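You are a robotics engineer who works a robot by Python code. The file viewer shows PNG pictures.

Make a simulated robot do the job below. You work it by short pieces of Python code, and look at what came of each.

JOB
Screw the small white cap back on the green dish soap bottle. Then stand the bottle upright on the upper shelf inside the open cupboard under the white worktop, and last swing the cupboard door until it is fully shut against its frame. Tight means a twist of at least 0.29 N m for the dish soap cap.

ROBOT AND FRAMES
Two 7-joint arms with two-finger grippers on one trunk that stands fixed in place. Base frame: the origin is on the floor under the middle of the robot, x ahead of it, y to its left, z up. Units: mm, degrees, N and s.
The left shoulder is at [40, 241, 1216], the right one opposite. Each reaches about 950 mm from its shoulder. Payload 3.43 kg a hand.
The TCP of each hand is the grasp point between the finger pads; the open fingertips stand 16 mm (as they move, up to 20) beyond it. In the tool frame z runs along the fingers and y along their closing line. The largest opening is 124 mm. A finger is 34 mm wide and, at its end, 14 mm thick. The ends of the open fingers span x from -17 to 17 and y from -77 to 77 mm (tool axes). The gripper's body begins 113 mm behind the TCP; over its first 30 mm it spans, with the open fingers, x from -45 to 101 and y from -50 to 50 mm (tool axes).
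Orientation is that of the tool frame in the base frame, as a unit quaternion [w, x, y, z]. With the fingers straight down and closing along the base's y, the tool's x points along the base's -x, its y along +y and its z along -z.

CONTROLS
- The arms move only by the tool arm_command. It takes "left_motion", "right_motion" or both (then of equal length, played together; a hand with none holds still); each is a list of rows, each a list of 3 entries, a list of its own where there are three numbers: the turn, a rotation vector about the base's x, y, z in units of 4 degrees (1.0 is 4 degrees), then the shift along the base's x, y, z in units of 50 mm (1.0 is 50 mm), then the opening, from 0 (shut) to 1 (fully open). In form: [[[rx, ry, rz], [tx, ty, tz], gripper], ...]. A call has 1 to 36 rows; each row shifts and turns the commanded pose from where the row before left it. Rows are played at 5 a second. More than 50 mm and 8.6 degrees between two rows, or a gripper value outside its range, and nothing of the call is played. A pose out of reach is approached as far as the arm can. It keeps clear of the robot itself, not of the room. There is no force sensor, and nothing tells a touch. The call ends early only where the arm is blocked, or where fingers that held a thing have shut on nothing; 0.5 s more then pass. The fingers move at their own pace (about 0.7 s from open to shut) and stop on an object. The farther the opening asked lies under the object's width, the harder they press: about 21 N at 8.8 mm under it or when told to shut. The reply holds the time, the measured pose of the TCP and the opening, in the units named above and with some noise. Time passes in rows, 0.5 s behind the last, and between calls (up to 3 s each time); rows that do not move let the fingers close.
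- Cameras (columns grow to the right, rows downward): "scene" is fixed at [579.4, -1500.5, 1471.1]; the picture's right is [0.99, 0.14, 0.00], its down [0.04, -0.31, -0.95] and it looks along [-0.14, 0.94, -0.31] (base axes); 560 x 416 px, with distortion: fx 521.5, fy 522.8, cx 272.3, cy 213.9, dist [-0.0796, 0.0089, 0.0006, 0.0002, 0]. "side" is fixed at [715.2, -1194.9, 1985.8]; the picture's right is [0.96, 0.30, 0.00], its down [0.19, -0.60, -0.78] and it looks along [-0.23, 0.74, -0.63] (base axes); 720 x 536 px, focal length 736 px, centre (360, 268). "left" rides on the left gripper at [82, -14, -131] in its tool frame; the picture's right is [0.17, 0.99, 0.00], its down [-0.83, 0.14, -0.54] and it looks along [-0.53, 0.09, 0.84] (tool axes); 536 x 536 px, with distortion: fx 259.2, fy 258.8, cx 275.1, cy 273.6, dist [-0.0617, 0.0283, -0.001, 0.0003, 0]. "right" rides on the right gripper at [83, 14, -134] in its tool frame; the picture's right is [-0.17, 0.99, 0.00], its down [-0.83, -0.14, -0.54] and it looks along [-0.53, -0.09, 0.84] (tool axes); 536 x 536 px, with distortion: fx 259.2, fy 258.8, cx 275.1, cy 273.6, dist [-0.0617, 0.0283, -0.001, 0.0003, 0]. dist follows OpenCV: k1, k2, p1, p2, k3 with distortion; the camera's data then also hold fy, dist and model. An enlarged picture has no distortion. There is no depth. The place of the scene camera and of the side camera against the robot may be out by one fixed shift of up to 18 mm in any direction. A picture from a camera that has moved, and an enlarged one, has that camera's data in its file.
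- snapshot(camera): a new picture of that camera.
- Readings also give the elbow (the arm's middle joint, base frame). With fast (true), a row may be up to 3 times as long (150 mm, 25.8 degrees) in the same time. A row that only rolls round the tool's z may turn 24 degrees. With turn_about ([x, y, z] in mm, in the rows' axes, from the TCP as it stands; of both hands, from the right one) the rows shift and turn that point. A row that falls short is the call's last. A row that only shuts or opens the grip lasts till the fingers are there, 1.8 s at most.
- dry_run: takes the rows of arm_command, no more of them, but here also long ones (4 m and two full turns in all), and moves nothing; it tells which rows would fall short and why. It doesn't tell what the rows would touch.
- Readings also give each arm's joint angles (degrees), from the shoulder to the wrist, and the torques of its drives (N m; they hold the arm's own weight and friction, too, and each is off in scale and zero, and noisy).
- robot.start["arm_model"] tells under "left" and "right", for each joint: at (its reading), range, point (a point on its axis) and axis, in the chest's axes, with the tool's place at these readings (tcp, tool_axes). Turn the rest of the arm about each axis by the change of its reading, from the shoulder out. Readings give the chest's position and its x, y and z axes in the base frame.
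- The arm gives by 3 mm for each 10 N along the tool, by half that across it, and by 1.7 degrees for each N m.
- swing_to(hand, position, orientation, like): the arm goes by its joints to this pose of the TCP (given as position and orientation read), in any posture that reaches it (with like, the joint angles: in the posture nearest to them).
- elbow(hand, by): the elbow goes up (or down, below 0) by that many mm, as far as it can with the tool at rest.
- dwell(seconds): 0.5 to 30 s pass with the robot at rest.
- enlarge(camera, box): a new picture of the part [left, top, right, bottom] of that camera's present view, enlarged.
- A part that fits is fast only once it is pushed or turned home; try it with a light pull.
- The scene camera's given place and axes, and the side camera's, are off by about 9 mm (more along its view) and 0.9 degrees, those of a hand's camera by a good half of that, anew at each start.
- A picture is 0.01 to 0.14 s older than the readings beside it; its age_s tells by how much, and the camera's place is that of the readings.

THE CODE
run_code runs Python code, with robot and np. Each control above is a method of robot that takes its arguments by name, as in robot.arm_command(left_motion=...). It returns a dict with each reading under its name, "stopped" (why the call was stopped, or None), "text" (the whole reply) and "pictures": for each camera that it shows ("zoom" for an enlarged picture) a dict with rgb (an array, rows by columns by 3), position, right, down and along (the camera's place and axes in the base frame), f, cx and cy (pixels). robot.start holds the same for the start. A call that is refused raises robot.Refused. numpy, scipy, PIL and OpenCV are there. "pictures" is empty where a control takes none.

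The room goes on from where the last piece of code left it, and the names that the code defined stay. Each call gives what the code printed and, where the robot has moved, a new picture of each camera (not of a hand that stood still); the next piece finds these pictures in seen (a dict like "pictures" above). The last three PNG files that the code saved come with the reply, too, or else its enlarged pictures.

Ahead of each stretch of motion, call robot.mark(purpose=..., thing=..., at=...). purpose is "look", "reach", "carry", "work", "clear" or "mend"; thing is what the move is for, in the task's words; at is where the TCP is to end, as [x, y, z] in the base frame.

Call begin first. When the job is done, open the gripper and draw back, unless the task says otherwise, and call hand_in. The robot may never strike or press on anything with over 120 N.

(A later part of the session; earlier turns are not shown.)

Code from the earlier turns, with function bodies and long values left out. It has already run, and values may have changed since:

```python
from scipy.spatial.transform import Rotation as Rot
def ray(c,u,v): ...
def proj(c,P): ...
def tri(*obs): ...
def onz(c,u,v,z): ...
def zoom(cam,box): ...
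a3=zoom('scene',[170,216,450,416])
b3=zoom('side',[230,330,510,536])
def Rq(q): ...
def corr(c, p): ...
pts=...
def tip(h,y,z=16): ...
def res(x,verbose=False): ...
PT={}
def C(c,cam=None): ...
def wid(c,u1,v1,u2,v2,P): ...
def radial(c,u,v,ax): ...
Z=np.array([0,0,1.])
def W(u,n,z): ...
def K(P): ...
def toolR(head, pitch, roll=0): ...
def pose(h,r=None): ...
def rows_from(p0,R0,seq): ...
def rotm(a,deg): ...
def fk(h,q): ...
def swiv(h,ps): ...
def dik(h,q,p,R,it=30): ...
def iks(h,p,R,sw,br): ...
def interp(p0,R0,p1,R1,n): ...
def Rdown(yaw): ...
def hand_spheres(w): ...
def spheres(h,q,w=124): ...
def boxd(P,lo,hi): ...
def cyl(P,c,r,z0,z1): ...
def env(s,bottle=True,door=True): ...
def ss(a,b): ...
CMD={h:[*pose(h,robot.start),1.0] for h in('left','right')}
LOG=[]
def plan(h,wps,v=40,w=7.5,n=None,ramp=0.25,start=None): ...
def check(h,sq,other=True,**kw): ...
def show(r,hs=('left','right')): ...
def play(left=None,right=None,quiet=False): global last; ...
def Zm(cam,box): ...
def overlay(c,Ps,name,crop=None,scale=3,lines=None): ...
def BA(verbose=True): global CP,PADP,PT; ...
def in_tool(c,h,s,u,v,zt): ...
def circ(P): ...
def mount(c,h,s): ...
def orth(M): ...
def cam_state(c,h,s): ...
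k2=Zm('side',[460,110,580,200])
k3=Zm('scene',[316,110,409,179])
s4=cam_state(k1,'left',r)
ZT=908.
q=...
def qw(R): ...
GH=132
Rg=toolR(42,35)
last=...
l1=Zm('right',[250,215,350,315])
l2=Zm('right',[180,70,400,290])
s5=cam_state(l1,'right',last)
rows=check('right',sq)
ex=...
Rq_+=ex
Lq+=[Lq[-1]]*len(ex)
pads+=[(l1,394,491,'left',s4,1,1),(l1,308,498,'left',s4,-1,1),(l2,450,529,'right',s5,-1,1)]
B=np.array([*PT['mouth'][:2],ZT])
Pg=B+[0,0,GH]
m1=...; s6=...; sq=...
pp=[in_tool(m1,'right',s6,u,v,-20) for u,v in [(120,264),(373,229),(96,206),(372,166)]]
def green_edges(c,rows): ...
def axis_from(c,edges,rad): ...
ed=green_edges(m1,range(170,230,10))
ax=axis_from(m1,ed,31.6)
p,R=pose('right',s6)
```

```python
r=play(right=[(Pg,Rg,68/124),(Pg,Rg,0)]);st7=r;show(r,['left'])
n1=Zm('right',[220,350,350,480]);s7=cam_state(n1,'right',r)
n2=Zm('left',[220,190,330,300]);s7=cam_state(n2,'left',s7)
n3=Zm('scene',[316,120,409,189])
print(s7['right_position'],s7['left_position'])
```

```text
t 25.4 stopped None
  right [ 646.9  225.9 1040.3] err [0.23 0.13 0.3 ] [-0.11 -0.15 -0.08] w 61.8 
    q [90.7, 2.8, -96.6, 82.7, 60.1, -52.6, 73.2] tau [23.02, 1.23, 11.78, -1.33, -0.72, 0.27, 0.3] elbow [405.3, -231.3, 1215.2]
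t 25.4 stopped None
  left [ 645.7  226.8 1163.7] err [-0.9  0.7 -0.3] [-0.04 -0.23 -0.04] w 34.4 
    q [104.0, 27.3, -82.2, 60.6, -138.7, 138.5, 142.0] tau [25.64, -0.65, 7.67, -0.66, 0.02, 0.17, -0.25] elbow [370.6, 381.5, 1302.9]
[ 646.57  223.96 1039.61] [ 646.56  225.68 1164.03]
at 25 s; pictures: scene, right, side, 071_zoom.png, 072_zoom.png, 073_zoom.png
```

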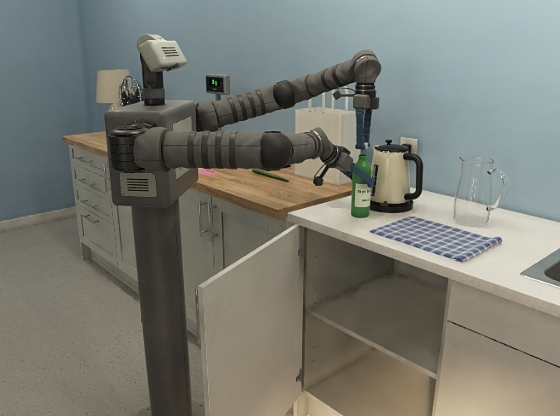

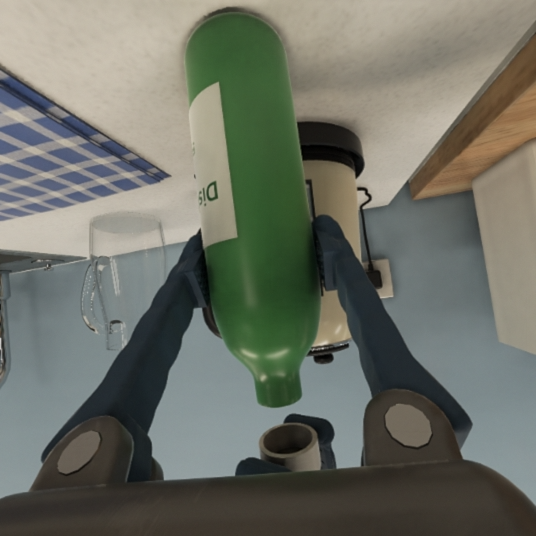

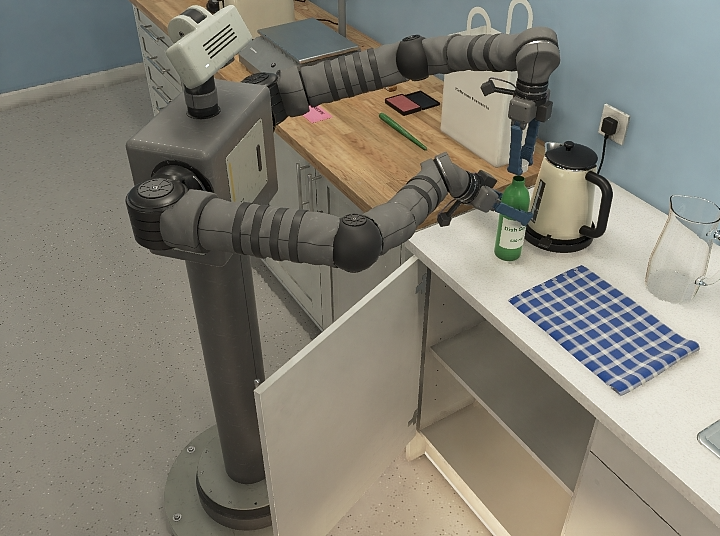

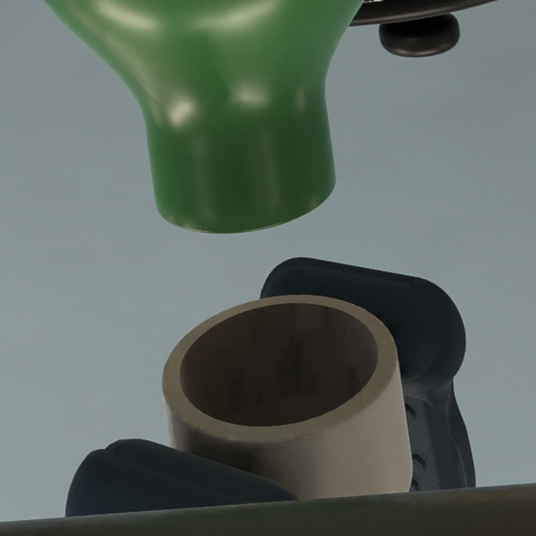

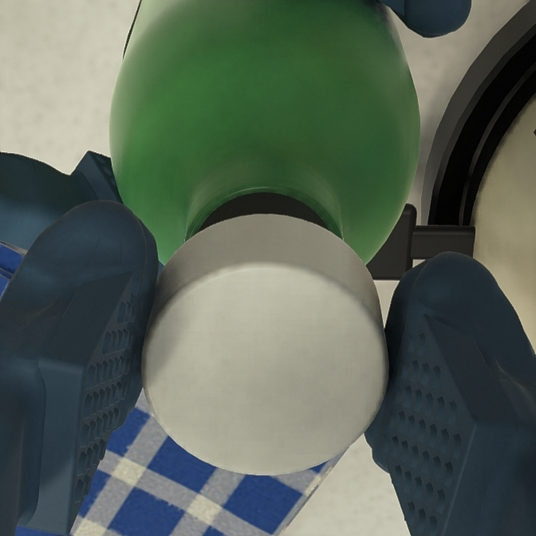

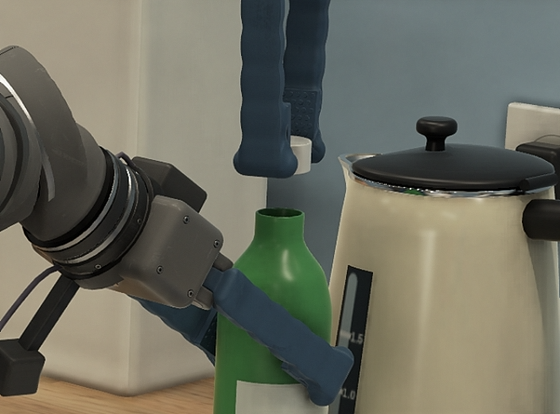

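```python
def lat(c,u,v,ref):
    o,d=ray(C(c),u,v);dh=d[:2]/np.linalg.norm(d[:2]);nn=np.array([-dh[1],dh[0]])
    t=((ref[:2]-o[:2])@dh)/np.linalg.norm(d[:2]);return float(nn@(o[:2]-ref[:2])),o[2]+t*d[2]
def cen(c,a,b):
    l,r_=lat(c,*a,B),lat(c,*b,B);return round((l[0]+r_[0])/2,2),round(abs(l[0]-r_[0]),2),round((l[1]+r_[1])/2,1)
print('right neck',cen(n1,(157,205),(335,178)),cen(n1,(149,150),(329,122)),'cap',cen(n1,(162,385),(398,355)),cen(n1,(169,445),(409,450)),'inner',cen(n1,(180,376),(378,350)))
print('left neck',cen(n2,(186,230),(342,222)),'body',cen(n2,(110,138),(420,120)),'cap',cen(n2,(147,330),(385,325)))
print('scene neck',cen(n3,(255.5,214),(304.5,214)),'cap right edge',lat(n3,311.5,155,B))
for c in(n1,n2,n3): d=B-C(c)['position'];print(np.degrees(np.arctan2(d[1],d[0])))
for z in (1142,1143,1144,1145): print(z,circ([onz(C(n1),u,v,z) for u,v in[(162,385),(398,355),(296,295),(262,443),(220,312),(360,306)]]))
for z in (1118,1119): print(z,circ([onz(C(n1),u,v,z) for u,v in[(157,205),(335,178),(222,233.5),(290,222),(180,228)]]))
for zt in (4,5,6): print(zt,circ([in_tool(n2,'left',s7,u,v,zt) for u,v in [(142.5,365),(388.5,370),(266,262),(265,475)]]))
```

```text
right neck (-1.37, 26.44, np.float64(1119.0)) (-1.34, 26.82, np.float64(1110.9)) cap (0.23, 34.59, np.float64(1144.3)) (0.06, 34.39, np.float64(1155.2)) inner (0.2, 29.1, np.float64(1143.7))
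left neck (-0.19, 26.55, np.float64(1113.9)) body (0.37, 59.71, np.float64(1089.1)) cap (0.08, 34.52, np.float64(1151.7))
scene neck (-0.43, 26.93, np.float64(1117.7)) cap right edge (-15.972696197748217, np.float64(1151.3466614012777))
35.1772374512765
-10.685502900000353
87.87254564823054
1142 (array([643.57, 223.91]), np.float64(33.89568144640667))
1143 (array([644.97, 224.9 ]), np.float64(34.28249626924681))
1144 (array([646.36, 225.88]), np.float64(34.66931109214702))
1145 (array([647.76, 226.87]), np.float64(35.056125914988655))
1118 (array([645.15, 223.05]), np.float64(25.994074816913702))
1119 (array([647.1, 224.4]), np.float64(26.402608950430402))
4 (array([ 0.53, -0.02]), np.float64(33.97459213556608))
5 (array([-0.06,  0.08]), np.float64(34.2034410875126))
6 (array([-0.64,  0.18]), np.float64(34.43229003945913))
at 25 s; pictures: none, as the robot has not moved
```

```python
Ps=CMD['left'][0]+[1.55,-0.7,0];Ps[2]=0
robot.mark(purpose='carry',thing='small white cap',at=(Ps+[0,0,1131]).tolist())
P0=CMD['left'][0].copy()
sq=[(P0*[.4,.4,0]+Ps*.6+[0,0,1161],Rdown(343),0),(Ps+[0,0,1155],Rdown(348),0),(Ps+[0,0,1148],Rdown(353),0),(Ps+[0,0,1143],Rdown(357),0)]+[(Ps+[0,0,z],Rdown(360),0) for z in(1139.5,1136.5,1134,1132,1131)]
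t=robot.dry_run(left_motion=rows_from(*CMD['left'][:2],sq))['text'];print(t)
if t.startswith('every'):
    r=play(left=sq);show(r,['right']);print(r['text'].split('\n')[-3])
    o1=Zm('right',[220,350,350,480]);o2=Zm('left',[220,190,330,300]);print(cam_state(o2,'left',r)['left_position']);o3=Zm('scene',[316,120,409,189])
```

```text
every row is in reach
t 27.3 stopped None
  left [ 647.6  224.2 1133.9] err [-0.55 -1.2   2.9 ] [-0.11 -0.23 -0.11] w 34.4 
    q [99.0, 28.0, -77.7, 63.2, -142.9, 138.2, 163.3] tau [23.38, -0.56, 7.47, 0.99, 0.12, 0.22, -0.22] elbow [374.7, 389.1, 1274.1]
t 27.3 stopped None
  right [ 646.9  225.9 1040.4] err [0.23 0.13 0.4 ] [-0.11 -0.15 -0.08] w 61.8 
    q [90.7, 2.8, -96.6, 82.7, 60.2, -52.5, 73.2] tau [22.7, 1.44, 11.82, -1.4, -0.83, 0.5, 0.34] elbow [405.3, -231.3, 1215.2]
left joints allow a turn about the tool's z of: [340.0, -20.0]
[ 647.2   224.07 1134.63]
at 27 s; pictures: scene, left, side, 077_zoom.png, 078_zoom.png, 079_zoom.png
```

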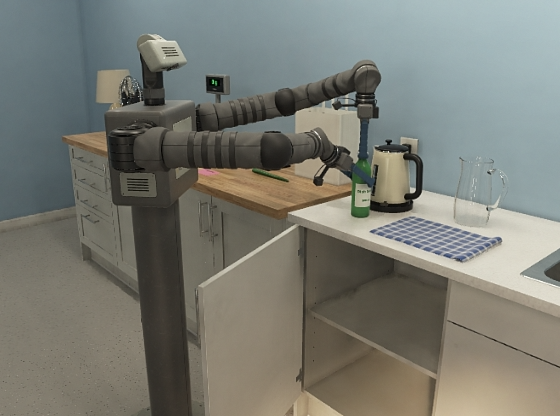

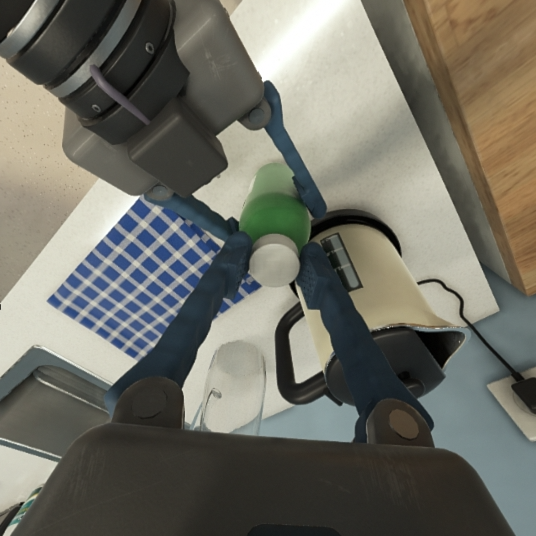

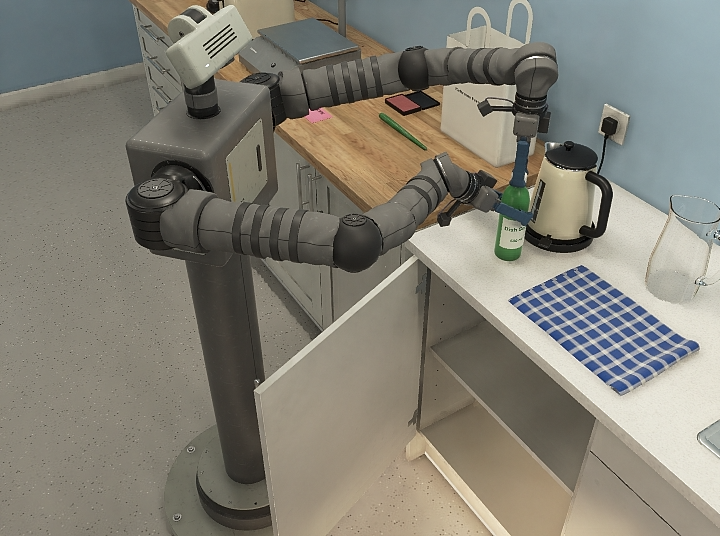

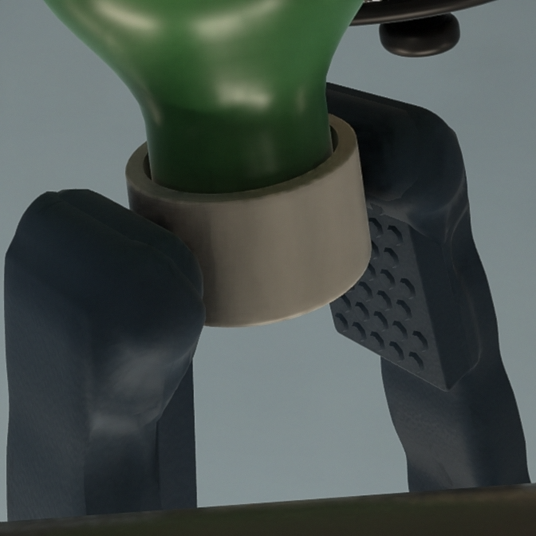

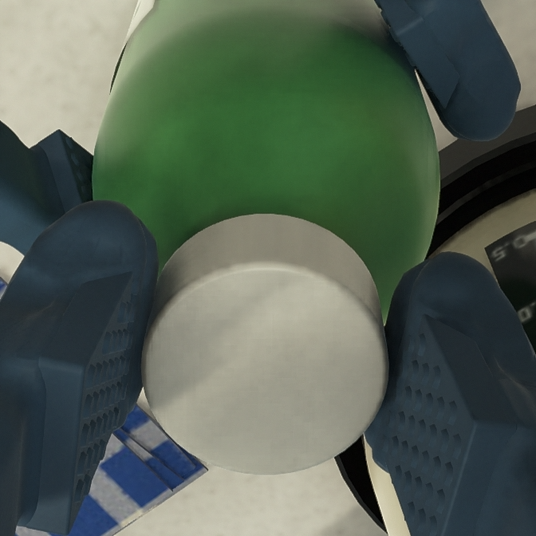

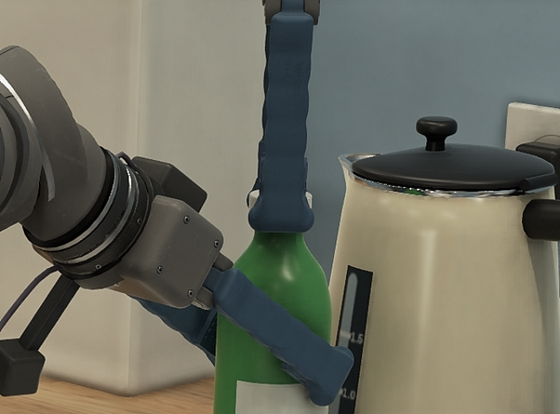

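```python
def rest(n=1):
    global last
    rs=[robot.dwell(seconds=0.5) for _ in range(n)];last=rs[-1];LOG.extend(rs)
    o={k:np.mean([r[k] for r in rs],0) for k in rs[0] if k.endswith(('torques','_position'))}
    for k in o: print(k,o[k])
    return o
T0=rest(2)
for z in (1112,1113,1114): print(z,circ([onz(C(o1),u,v,z) for u,v in[(125.5,172),(356,140),(240,198),(180,201),(310,180)]]))
print(cen(o1,(125.5,172),(356,140)))
o4=Zm('right',[220,350,350,480]);o5=Zm('left',[220,190,330,300]);print(cam_state(o5,'left',last)['left_position'])
```

```text
left_position [ 647.6  224.2 1133.8]
left_joint torques [23.65 -0.02  7.13  0.49  0.23  0.23 -0.25]
right_position [ 646.9   225.85 1040.4 ]
right_joint torques [23.08  1.25 11.73 -1.02 -0.65  0.51  0.27]
1112 (array([645.13, 222.89]), np.float64(33.65710011573121))
1113 (array([647.28, 224.38]), np.float64(34.242185678743944))
1114 (array([649.43, 225.86]), np.float64(34.82727124168678))
(-1.43, 34.16, np.float64(1113.6))
[ 647.19  224.03 1134.59]
at 28 s; pictures: scene, side, 083_zoom.png, 084_zoom.png
```

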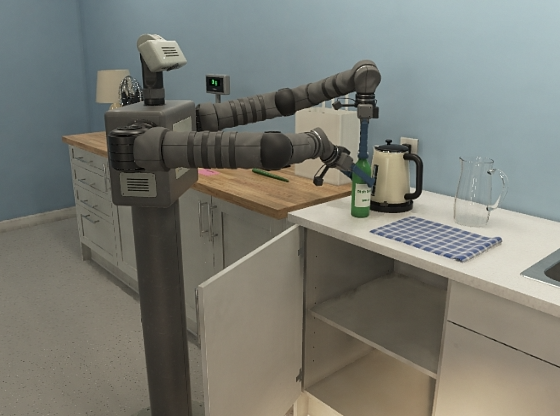

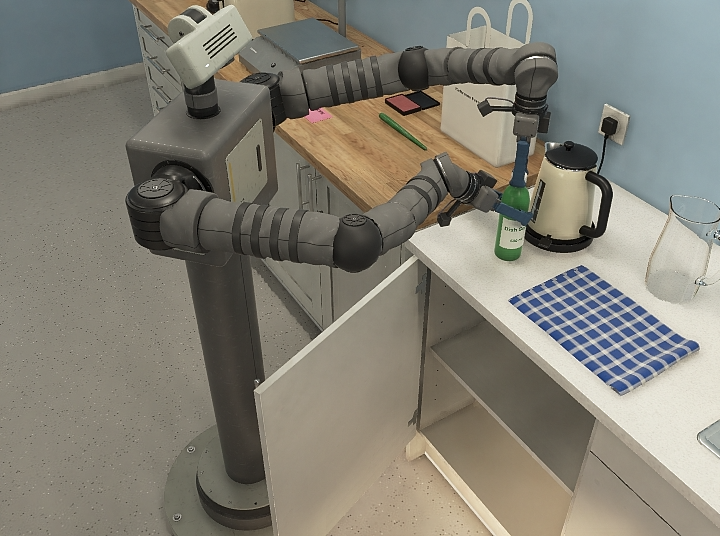

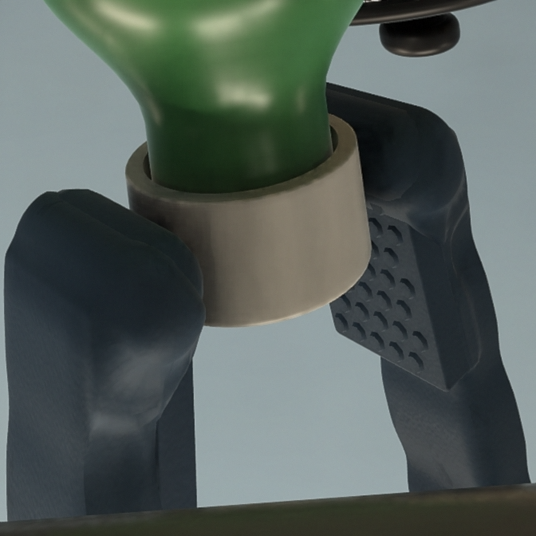

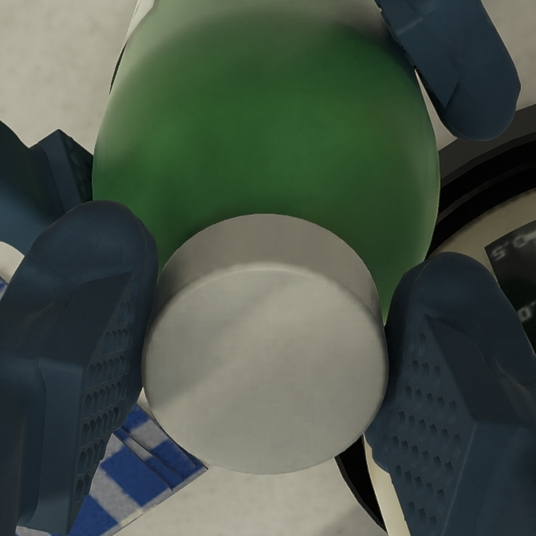

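```python
robot.mark(purpose='work',thing='small white cap',at=(Ps+[0,0,1128]).tolist())
r=play(left=[(Ps+[0,0,z],Rdown(360),0) for z in(1129.3,1128)]);show(r,['right'])
o4=Zm('right',[220,350,350,480]);o5=Zm('left',[220,190,330,300]);print(cam_state(o5,'left',last)['left_position'])
```

```text
t 28.9 stopped None
  left [ 647.6  224.2 1133.8] err [-0.55 -1.2   5.8 ] [-0.11 -0.34 -0.11] w 34.4 
    q [98.9, 28.1, -77.7, 63.3, -143.0, 138.1, 163.4] tau [20.0, 0.05, 6.31, 0.72, 0.18, 0.15, -0.21] elbow [373.9, 387.1, 1273.3]
t 28.9 stopped None
  right [ 646.9  225.9 1040.3] err [0.23 0.13 0.3 ] [-0.11 -0.15 -0.08] w 61.8 
    q [90.7, 2.8, -96.6, 82.7, 60.2, -52.5, 73.2] tau [23.1, 0.83, 11.81, -1.17, -0.59, 0.54, 0.23] elbow [405.3, -231.3, 1215.2]
[ 647.21  224.05 1134.66]
at 29 s; pictures: scene, side, 087_zoom.png, 088_zoom.png
```

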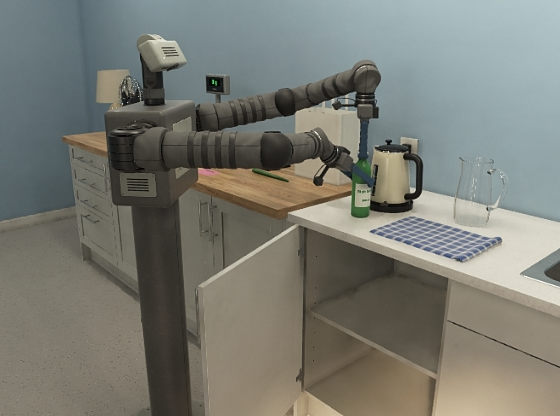

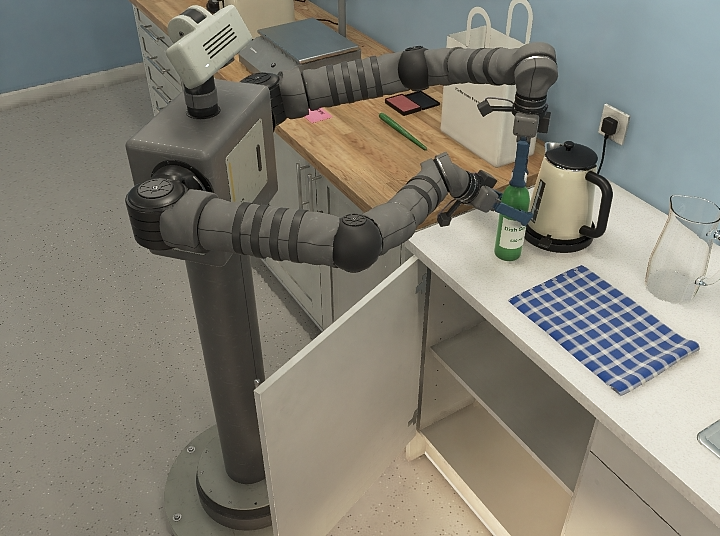

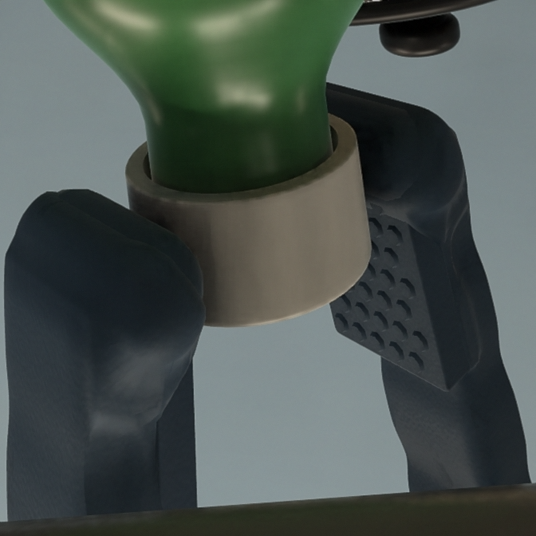

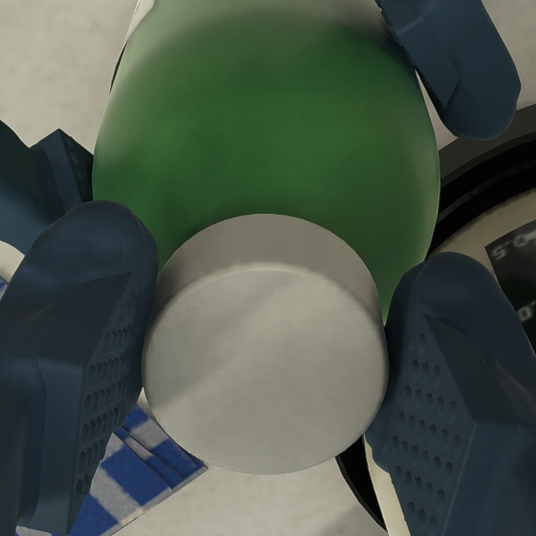

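```python
yaw=360
def turn(steps,dz=0):
    global yaw
    sq=[];p=CMD['left'][0].copy();tot=sum(steps)
    for s in steps:
        yaw-=s;p=p+[0,0,dz*s/tot];sq.append((p,Rdown(yaw),CMD['left'][2]))
    return sq
sq=turn([7,14]+[18]*10+[15,9])
t=robot.dry_run(left_motion=rows_from(*CMD['left'][:2],sq))['text'];print(t,yaw)
r=play(left=sq);show(r,['right']);print(r['text'].split('\n')[-3])
o4=Zm('right',[220,350,350,480]);o5=Zm('left',[220,190,330,300]);print(cam_state(o5,'left',last)['left_position'])
o6=Zm('right',[120,30,400,310])
```

```text
every row is in reach 135
t 32.3 stopped None
  left [ 647.3  225.7 1131.2] err [-0.85  0.3   3.2 ] [ 0.21 -0.09  0.23] w 34.4 
    q [111.8, 27.8, -104.0, 63.3, -111.0, 117.5, -50.2] tau [22.46, -0.91, 6.21, -1.99, 0.11, -0.01, -0.29] elbow [354.8, 385.4, 1333.3]
t 32.3 stopped None
  right [ 646.9  225.9 1040.3] err [0.23 0.13 0.3 ] [-0.26 -0.04 -0.14] w 61.8 
    q [90.8, 2.8, -96.6, 82.6, 60.3, -52.6, 73.3] tau [22.86, 1.56, 11.86, -0.77, -0.67, 0.55, 0.26] elbow [405.3, -231.3, 1215.2]
left joints allow a turn about the tool's z of: [120.0, -240.0]
[ 645.37  224.16 1131.96]
at 32 s; pictures: scene, left, side, 092_zoom.png, 093_zoom.png, 094_zoom.png
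```

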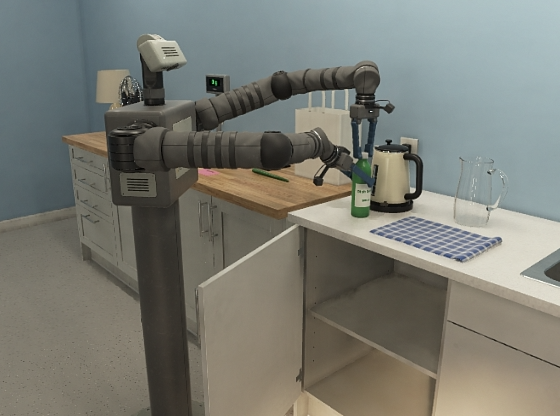

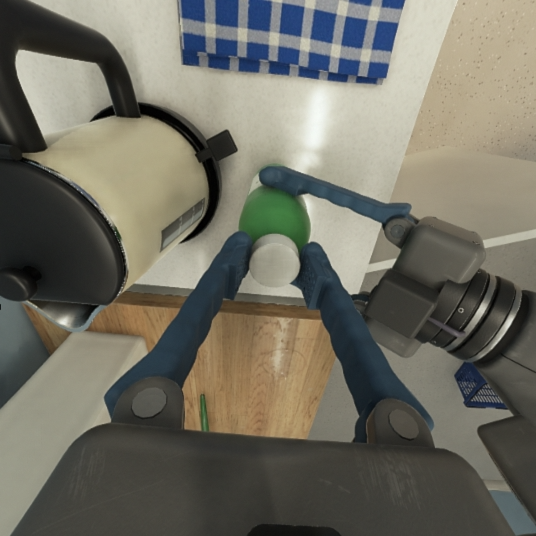

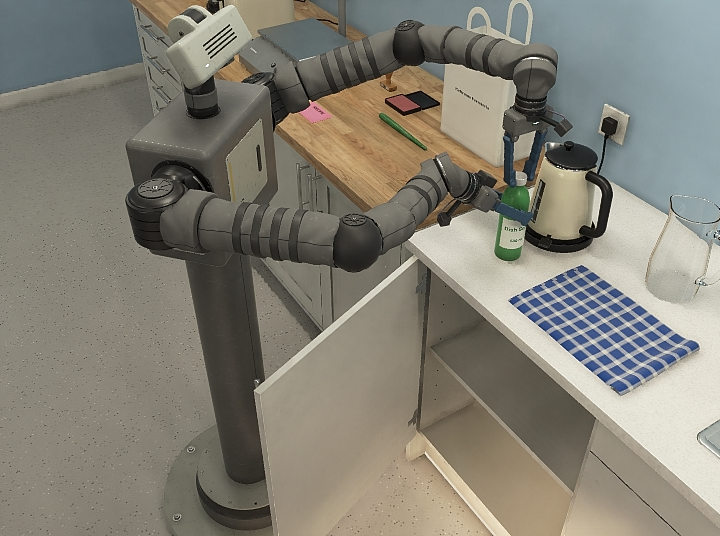

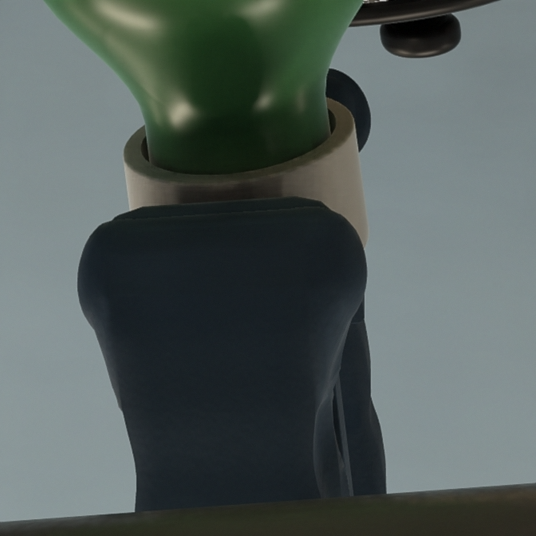

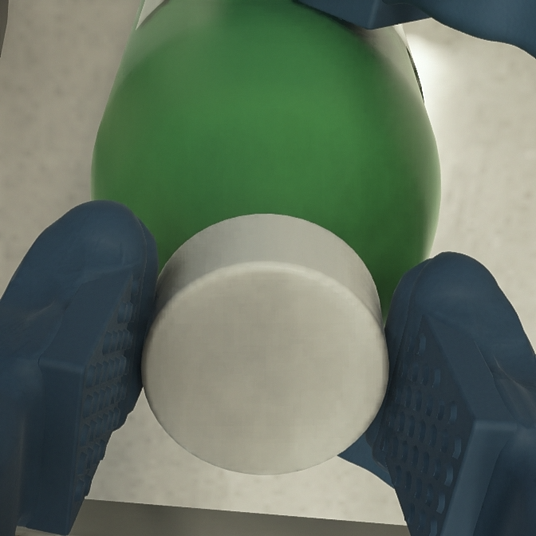

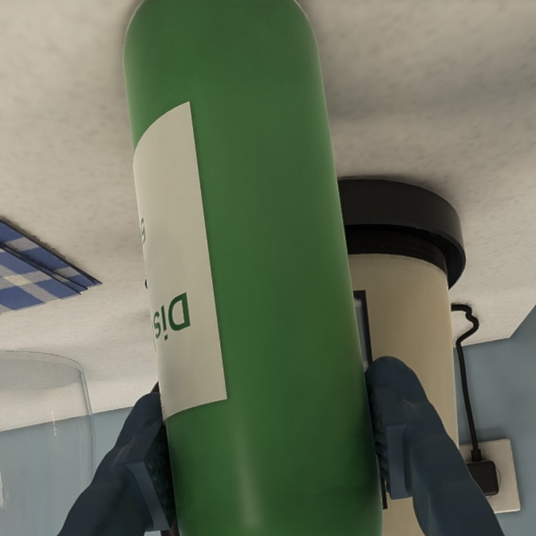

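```python
sq=turn([7,13,15,15,15,15,13,10,7])
sq=[(p+[0,0,-1.0],R,g) for p,R,g in sq]
t=robot.dry_run(left_motion=rows_from(*CMD['left'][:2],sq))['text'];print(t,yaw)
r=play(left=sq);show(r,['right']);print(r['text'].split('\n')[-3])
o4=Zm('right',[220,350,350,480]);o5=Zm('left',[220,190,330,300]);print(cam_state(o5,'left',last)['left_position'])
o7=Zm('right',[120,30,400,310])
```

```text
every row is in reach 25
t 34.8 stopped None
  left [ 647.8  225.7 1130.5] err [-0.35  0.3   3.5 ] [ 0.05 -0.22  0.29] w 34.4 
    q [115.3, 26.9, -111.5, 63.5, -102.6, 112.1, -158.6] tau [22.71, -0.88, 7.35, -3.32, -0.05, -0.03, -0.31] elbow [352.2, 380.4, 1350.6]
t 34.8 stopped None
  right [ 646.9  225.9 1040.3] err [0.23 0.13 0.3 ] [-0.26 -0.04 -0.14] w 61.8 
    q [90.8, 2.8, -96.6, 82.7, 60.3, -52.6, 73.2] tau [23.53, 1.02, 11.46, -1.23, -0.52, 0.31, 0.23] elbow [405.3, -231.3, 1215.2]
left joints allow a turn about the tool's z of: [10.0, -350.0]
[ 647.2   225.35 1129.74]
at 35 s; pictures: scene, left, side, 098_zoom.png, 099_zoom.png, 100_zoom.png
```

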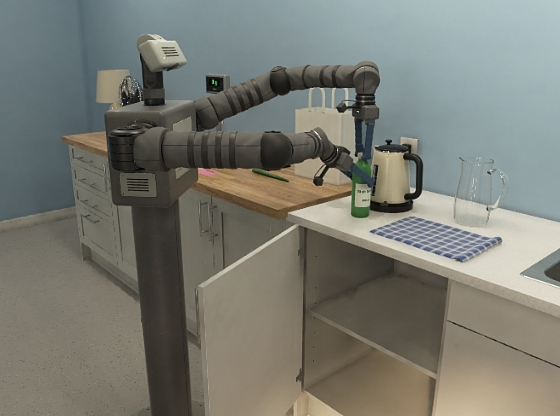

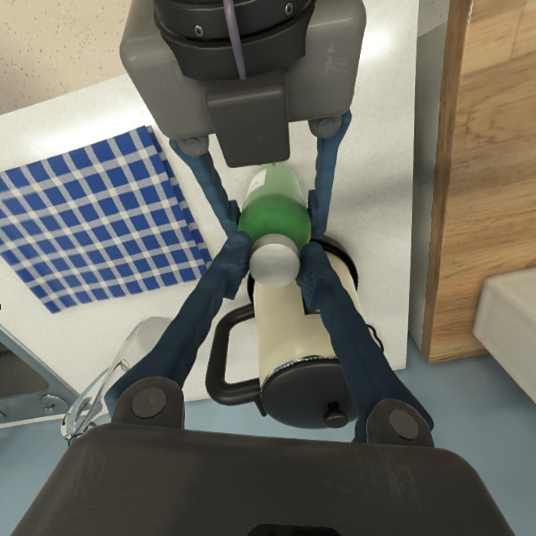

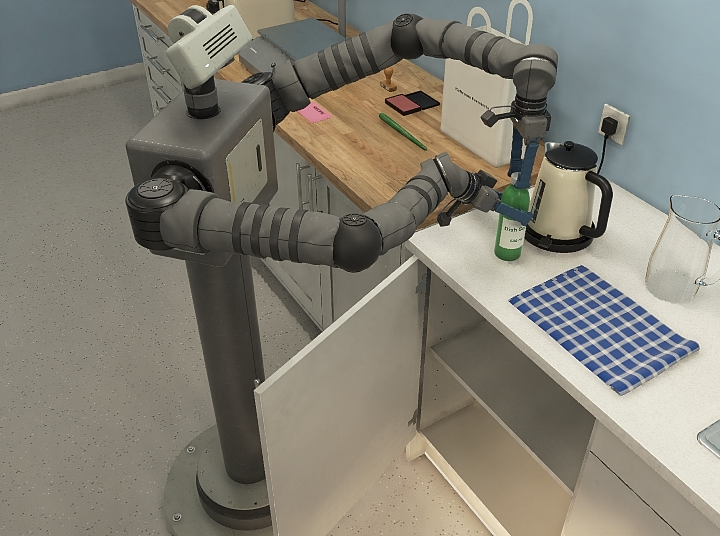

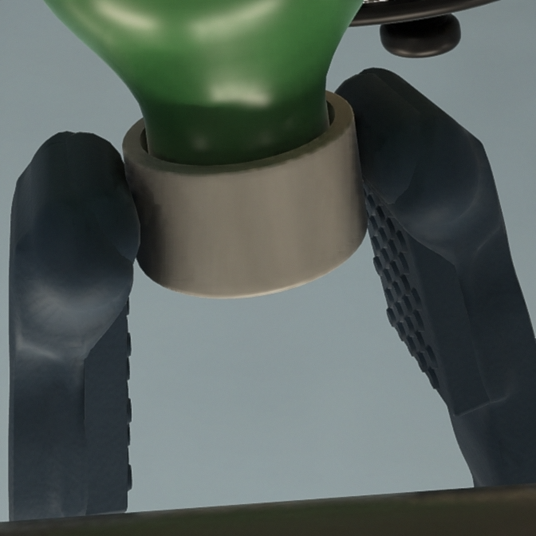

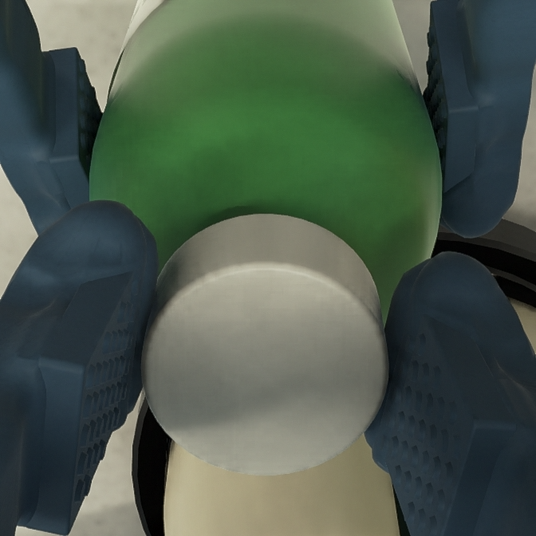

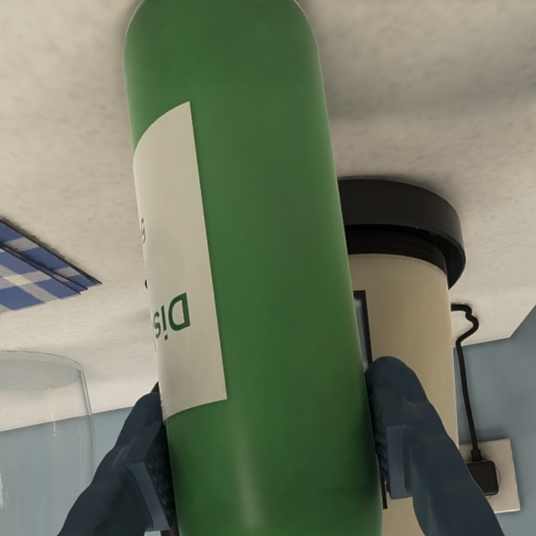

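```python
P1=Ps+[-0.3,0,1128.3];g=47/124
sq=[(P1,Rdown(yaw),g),(P1,Rdown(yaw),g)]
for s in [8,18]+[23]*12+[19,9]:
    yaw+=s;sq.append((P1,Rdown(yaw),g))
t=robot.dry_run(left_motion=rows_from(*CMD['left'][:2],sq))['text'];print(t,yaw)
sq=[(CMD['left'][0],CMD['left'][1],g)]+sq[2:]
if t.startswith('every'):
    robot.mark(purpose='work',thing='small white cap',at=P1.tolist())
    r=play(left=sq);print(r['text'].split('\n')[-3])
    o4=Zm('right',[220,350,350,480]);o5=Zm('left',[220,190,330,300]);s8=cam_state(o5,'left',last);print(s8['left_position'])
```

```text
every row is in reach 355
t 39.0 stopped None
  left [ 648.1  224.9 1129.5] err [ 0.25 -0.5   1.2 ] [-0.11  0.   -0.16] w 47.1 
    q [99.3, 28.2, -79.3, 63.4, -140.7, 136.5, 159.6] tau [25.37, -0.41, 8.36, -0.17, -0.08, 0.25, -0.2] elbow [375.1, 385.5, 1276.4]
left joints allow a turn about the tool's z of: [340.0, -20.0]
[ 647.04  225.19 1129.67]
at 39 s; pictures: scene, left, side, 104_zoom.png, 105_zoom.png
```

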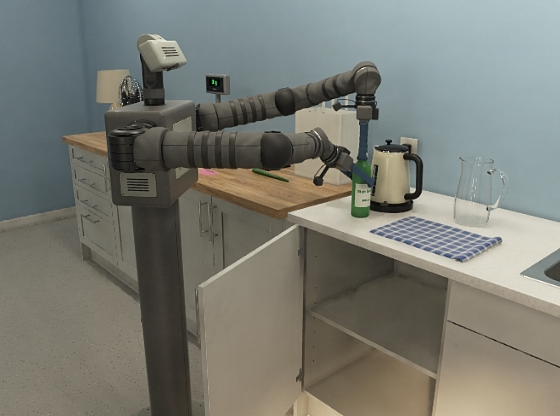

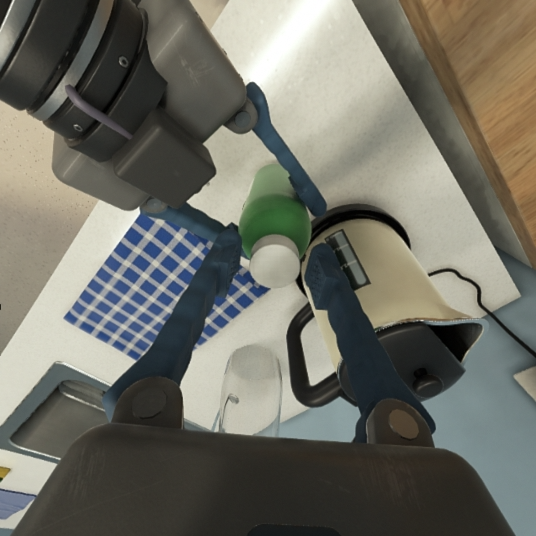

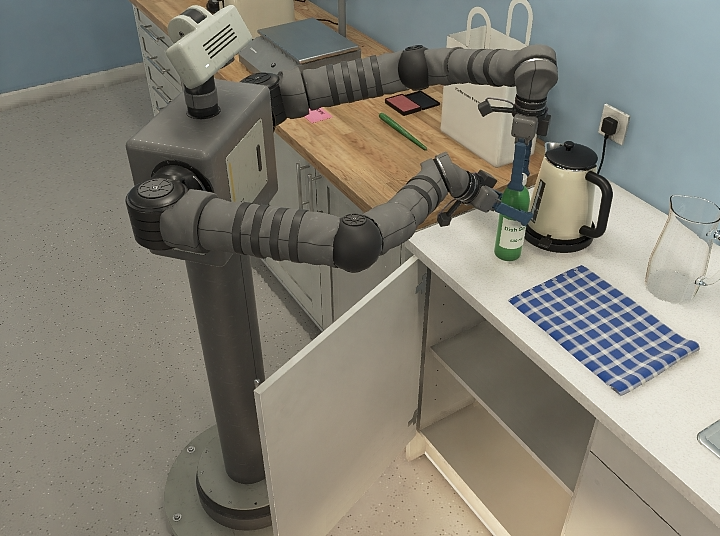

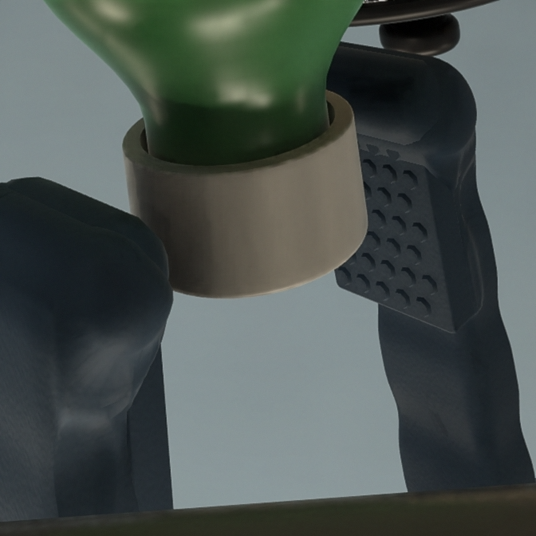

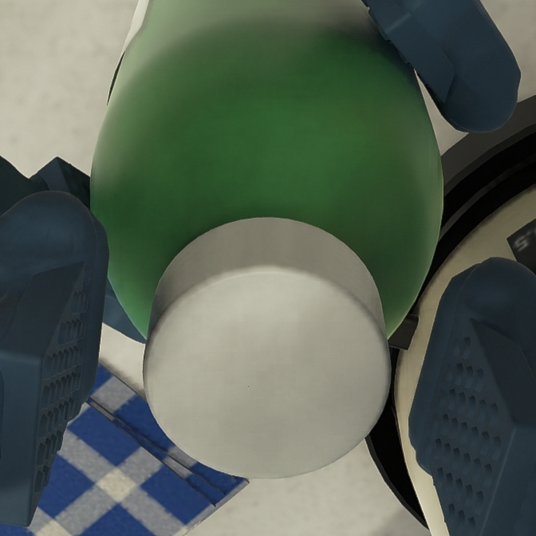

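```python
def brief(r):
    p,R=pose('left',r);pr,Rr=pose('right',r)
    print('yaw',yaw,'lag',round(Rot.from_matrix(R@CMD['left'][1].T).as_rotvec(degrees=True)[2],2),'z',p[2],round(CMD['left'][0][2],1),'w',r['left_width'],'tau',r['left_joint torques'],'| right',Rot.from_matrix(Rr@CMD['right'][1].T).as_rotvec(degrees=True),r['right_joint torques'][4:])
first=[(P1,Rdown(yaw),0.0)]
c0=list(CMD['left']);CMD['left'][2]=0.0
sq=turn([7,13,15,15,13,7],dz=-1.3);CMD['left']=c0
r=play(left=first+sq,quiet=True);brief(r)
while r['left_joint torques'][6]>-0.40 and yaw>75 and not r['stopped']:
    r=play(left=turn([8,14,14,9],dz=-0.55),quiet=True);brief(r)
o4=Zm('right',[220,350,350,480]);o7=Zm('right',[120,30,400,310])
```

```text
yaw 285 lag 0.21 z 1128.6 1127.0 w 34.1 tau [25.8, -0.43, 7.76, -0.83, 0.13, 0.15, -0.36] | right [-0.16 -0.17 -0.22] [-0.76, 0.54, 0.26]
yaw 240 lag 0.26 z 1128.1 1126.4 w 34.1 tau [25.95, 0.14, 8.01, -1.41, 0.23, 0.22, -0.35] | right [-0.06 -0.13 -0.17] [-0.72, 0.39, 0.24]
yaw 195 lag 0.17 z 1127.1 1125.9 w 34.1 tau [24.44, -1.55, 7.29, -2.11, 0.09, 0.16, -0.33] | right [-0.21 -0.02 -0.24] [-0.71, 0.42, 0.25]
yaw 150 lag 1.04 z 1126.4 1125.4 w 33.7 tau [24.43, 0.18, 7.43, -2.7, -0.05, -0.04, -0.78] | right [-0.09 -0.03 -0.72] [-1.01, 0.42, 0.07]
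at 46 s; pictures: scene, left, side, 111_zoom.png, 112_zoom.png
```

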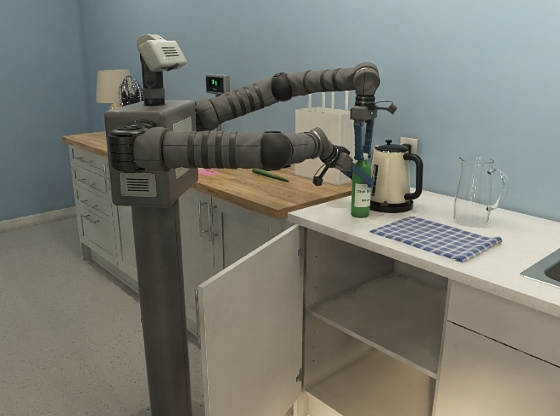

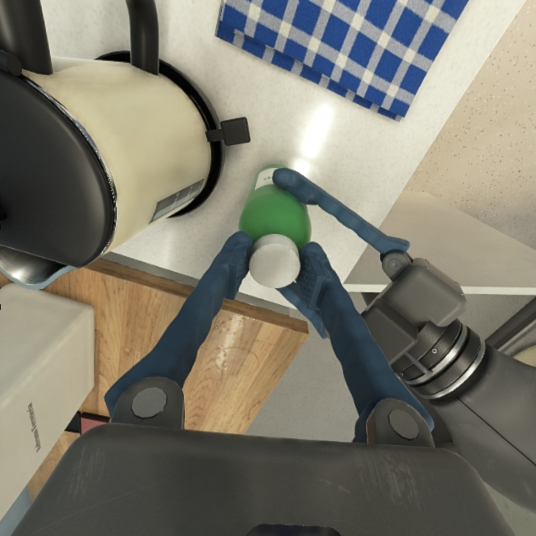

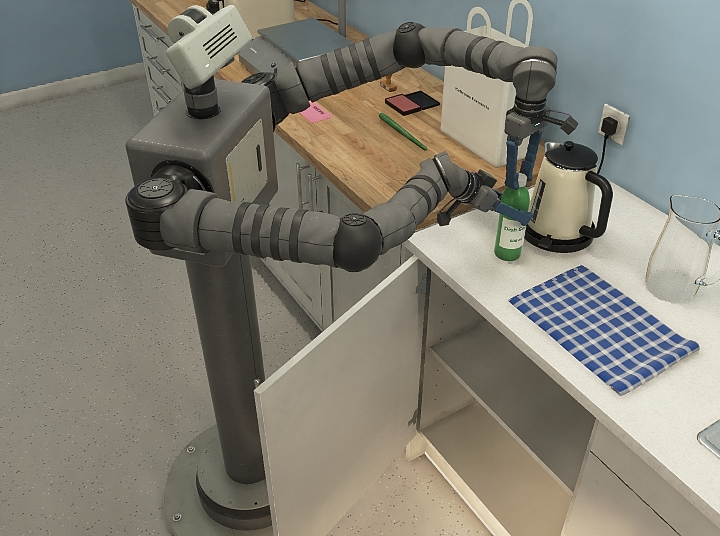

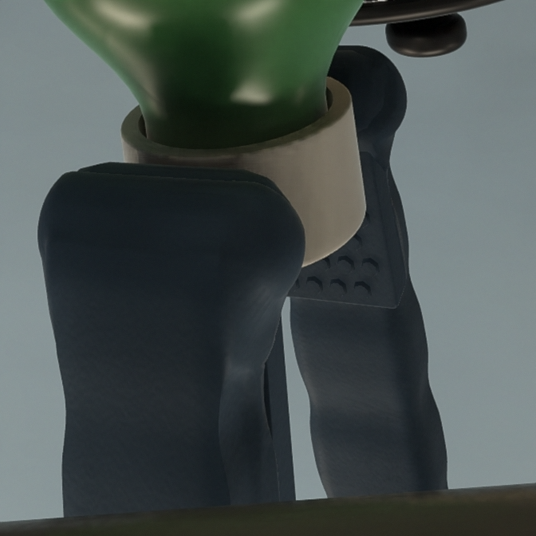

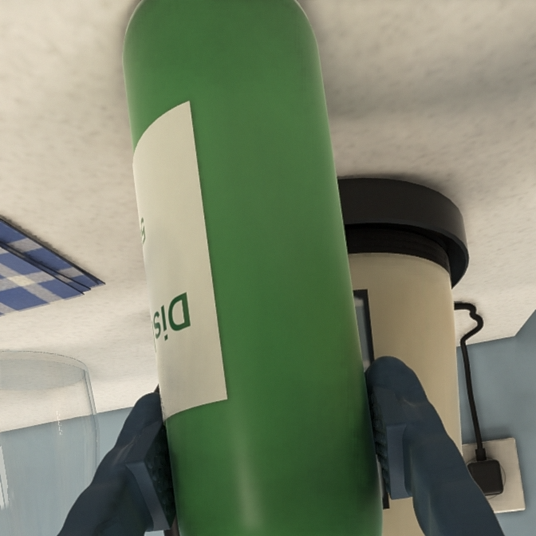

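```python
T1=rest(2);brief(last)
o5=Zm('left',[220,190,330,300]);s9=cam_state(o5,'left',last);print(Rot.from_matrix(pose('left',s9)[1]@CMD['left'][1].T).as_rotvec(degrees=True))
print(Rot.from_matrix(pose('right',cam_state(o7,'right',last))[1]@pose('right',s7)[1].T).as_rotvec(degrees=True))
o3=Zm('scene',[316,120,409,189]);o2=Zm('side',[460,130,580,220])
```

```text
left_position [ 646.2  227.3 1126.4]
left_joint torques [23.99 -0.92  7.42 -2.21  0.03 -0.03 -0.72]
right_position [ 646.9  225.8 1040.3]
right_joint torques [23.55  1.81 12.14 -1.29 -1.    0.56  0.04]
yaw 150 lag 1.04 z 1126.4 1125.4 w 33.7 tau [23.93, -0.86, 7.46, -2.25, 0.02, -0.03, -0.68] | right [-0.09 -0.03 -0.72] [-1.01, 0.56, 0.03]
[ 0.19 -0.21  0.91]
[ 0.07 -0.03 -0.72]
at 47 s; pictures: scene, side, 116_zoom.png, 117_zoom.png, 118_zoom.png
```

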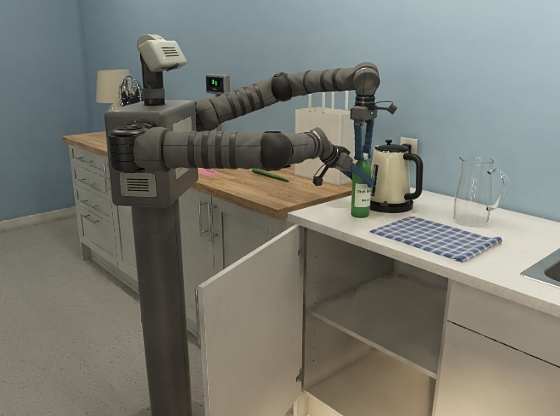

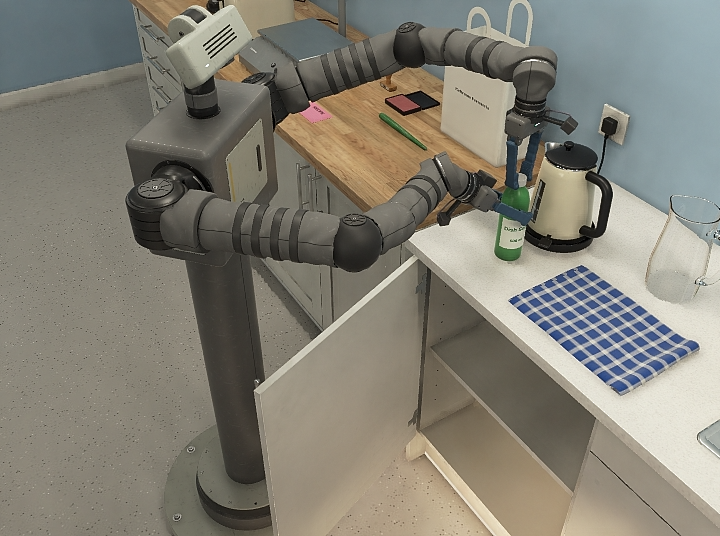

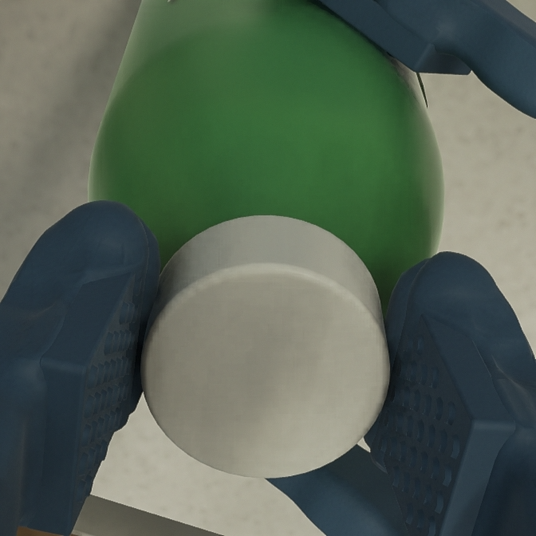

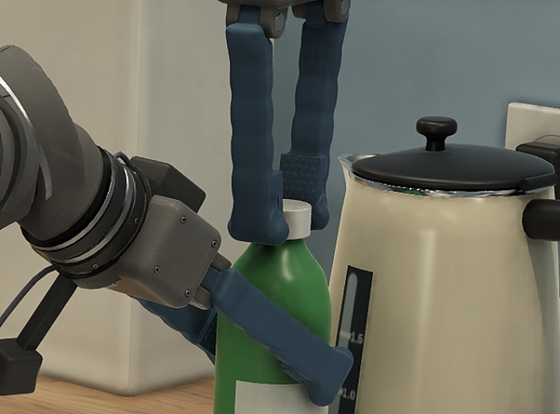

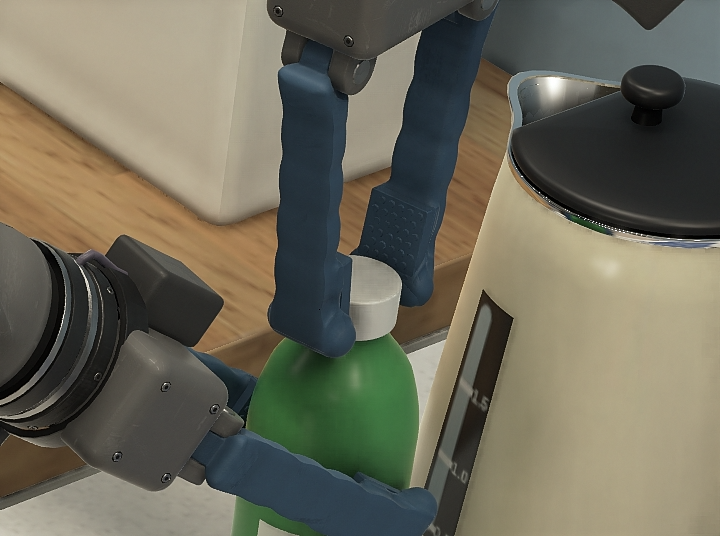

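```python
O=PT['corner']*[1,1,0]
dvec=(PT['dti']-PT['dhi']);dvec[2]=0;dvec/=np.linalg.norm(dvec);dn=np.array([-dvec[1],dvec[0],0])
a_open=np.degrees(np.arctan2(dvec[1],dvec[0]));print(a_open,K(PT['dti']),K(PT['dto']),K(PT['handle']))
print('door hinge-side bottom inner corner',K(tri((C(b3),478,275),(C(a3),261,355))[0]),tri((C(b3),478,275),(C(a3),261,355))[1])
print('side panel foot',K(onz(C(b3),461,346,0)),K(onz(C(b3),452,334,0)))
H=W(33,48,0)
def door_pt(a,rad,z,off=0):
    d=np.array([np.cos(np.radians(a)),np.sin(np.radians(a)),0]);n_=np.array([-d[1],d[0],0]);return H+rad*d-(13+off)*n_+z*Z
for roll in (0,-90,90):
  for a,pitch,dh in ((-112,60,-25),(-77,52,-25),(-41.5,42,-25)):
    R=toolR(a+90+dh,pitch,roll);P=door_pt(a,360,795)-20*R[:,2]
    print(roll,a,P.round(),[None if (q:=iks('left',P,R,sw,1)) is None else q.round().tolist() for sw in (70,100,130)])
```

```text
-111.19110914608264 [ 243.76 -515.57  873.76] [ 227.81 -521.33  873.61] [ 176.5  -493.15  838.63]
door hinge-side bottom inner corner [ 46.18  38.79 170.81] [0.43 0.43]
side panel foot [19.09 41.46  0.  ] [-1.98 42.24  0.  ]
0 -112 [300. -84. 812.] [[57.0, 17.0, -102.0, 130.0, 173.0, 101.0, -142.0], [82.0, 6.0, -123.0, 130.0, -175.0, 84.0, -109.0], [102.0, -10.0, -137.0, 130.0, -172.0, 68.0, -76.0]]
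0 -77 [ 510. -113.  811.] [[59.0, 6.0, -92.0, 99.0, 169.0, 101.0, -128.0], [80.0, 1.0, -115.0, 99.0, -170.0, 86.0, -100.0], [98.0, -11.0, -134.0, 99.0, -153.0, 67.0, -74.0]]
0 -41.5 [701. -16. 808.] [[61.0, -4.0, -85.0, 58.0, 164.0, 97.0, -115.0], [75.0, -5.0, -111.0, 58.0, -170.0, 89.0, -97.0], [86.0, -13.0, -136.0, 58.0, -143.0, 75.0, -81.0]]
-90 -112 [300. -84. 812.] [[57.0, 17.0, -102.0, 130.0, 173.0, 101.0, -52.0], [82.0, 6.0, -123.0, 130.0, -175.0, 84.0, -19.0], [102.0, -10.0, -137.0, 130.0, -172.0, 68.0, 14.0]]
-90 -77 [ 510. -113.  811.] [[59.0, 6.0, -92.0, 99.0, 169.0, 101.0, -38.0], [80.0, 1.0, -115.0, 99.0, -170.0, 86.0, -10.0], [98.0, -11.0, -134.0, 99.0, -153.0, 67.0, 16.0]]
-90 -41.5 [701. -16. 808.] [[61.0, -4.0, -85.0, 58.0, 164.0, 97.0, -25.0], [75.0, -5.0, -111.0, 58.0, -170.0, 89.0, -7.0], [86.0, -13.0, -136.0, 58.0, -143.0, 75.0, 9.0]]
90 -112 [300. -84. 812.] [[57.0, 17.0, -102.0, 130.0, 173.0, 101.0, 128.0], [82.0, 6.0, -123.0, 130.0, -175.0, 84.0, 161.0], [102.0, -10.0, -137.0, 130.0, -171.0, 68.0, -166.0]]
90 -77 [ 510. -113.  811.] [[59.0, 6.0, -92.0, 99.0, 169.0, 101.0, 142.0], [80.0, 1.0, -115.0, 99.0, -170.0, 86.0, 170.0], [98.0, -11.0, -134.0, 99.0, -153.0, 67.0, -164.0]]
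90 -41.5 [701. -16. 808.] [[61.0, -4.0, -85.0, 58.0, 164.0, 97.0, 155.0], [75.0, -5.0, -111.0, 58.0, -170.0, 89.0, 173.0], [86.0, -13.0, -136.0, 58.0, -143.0, 75.0, -171.0]]
at 47 s; pictures: none, as the robot has not moved
```

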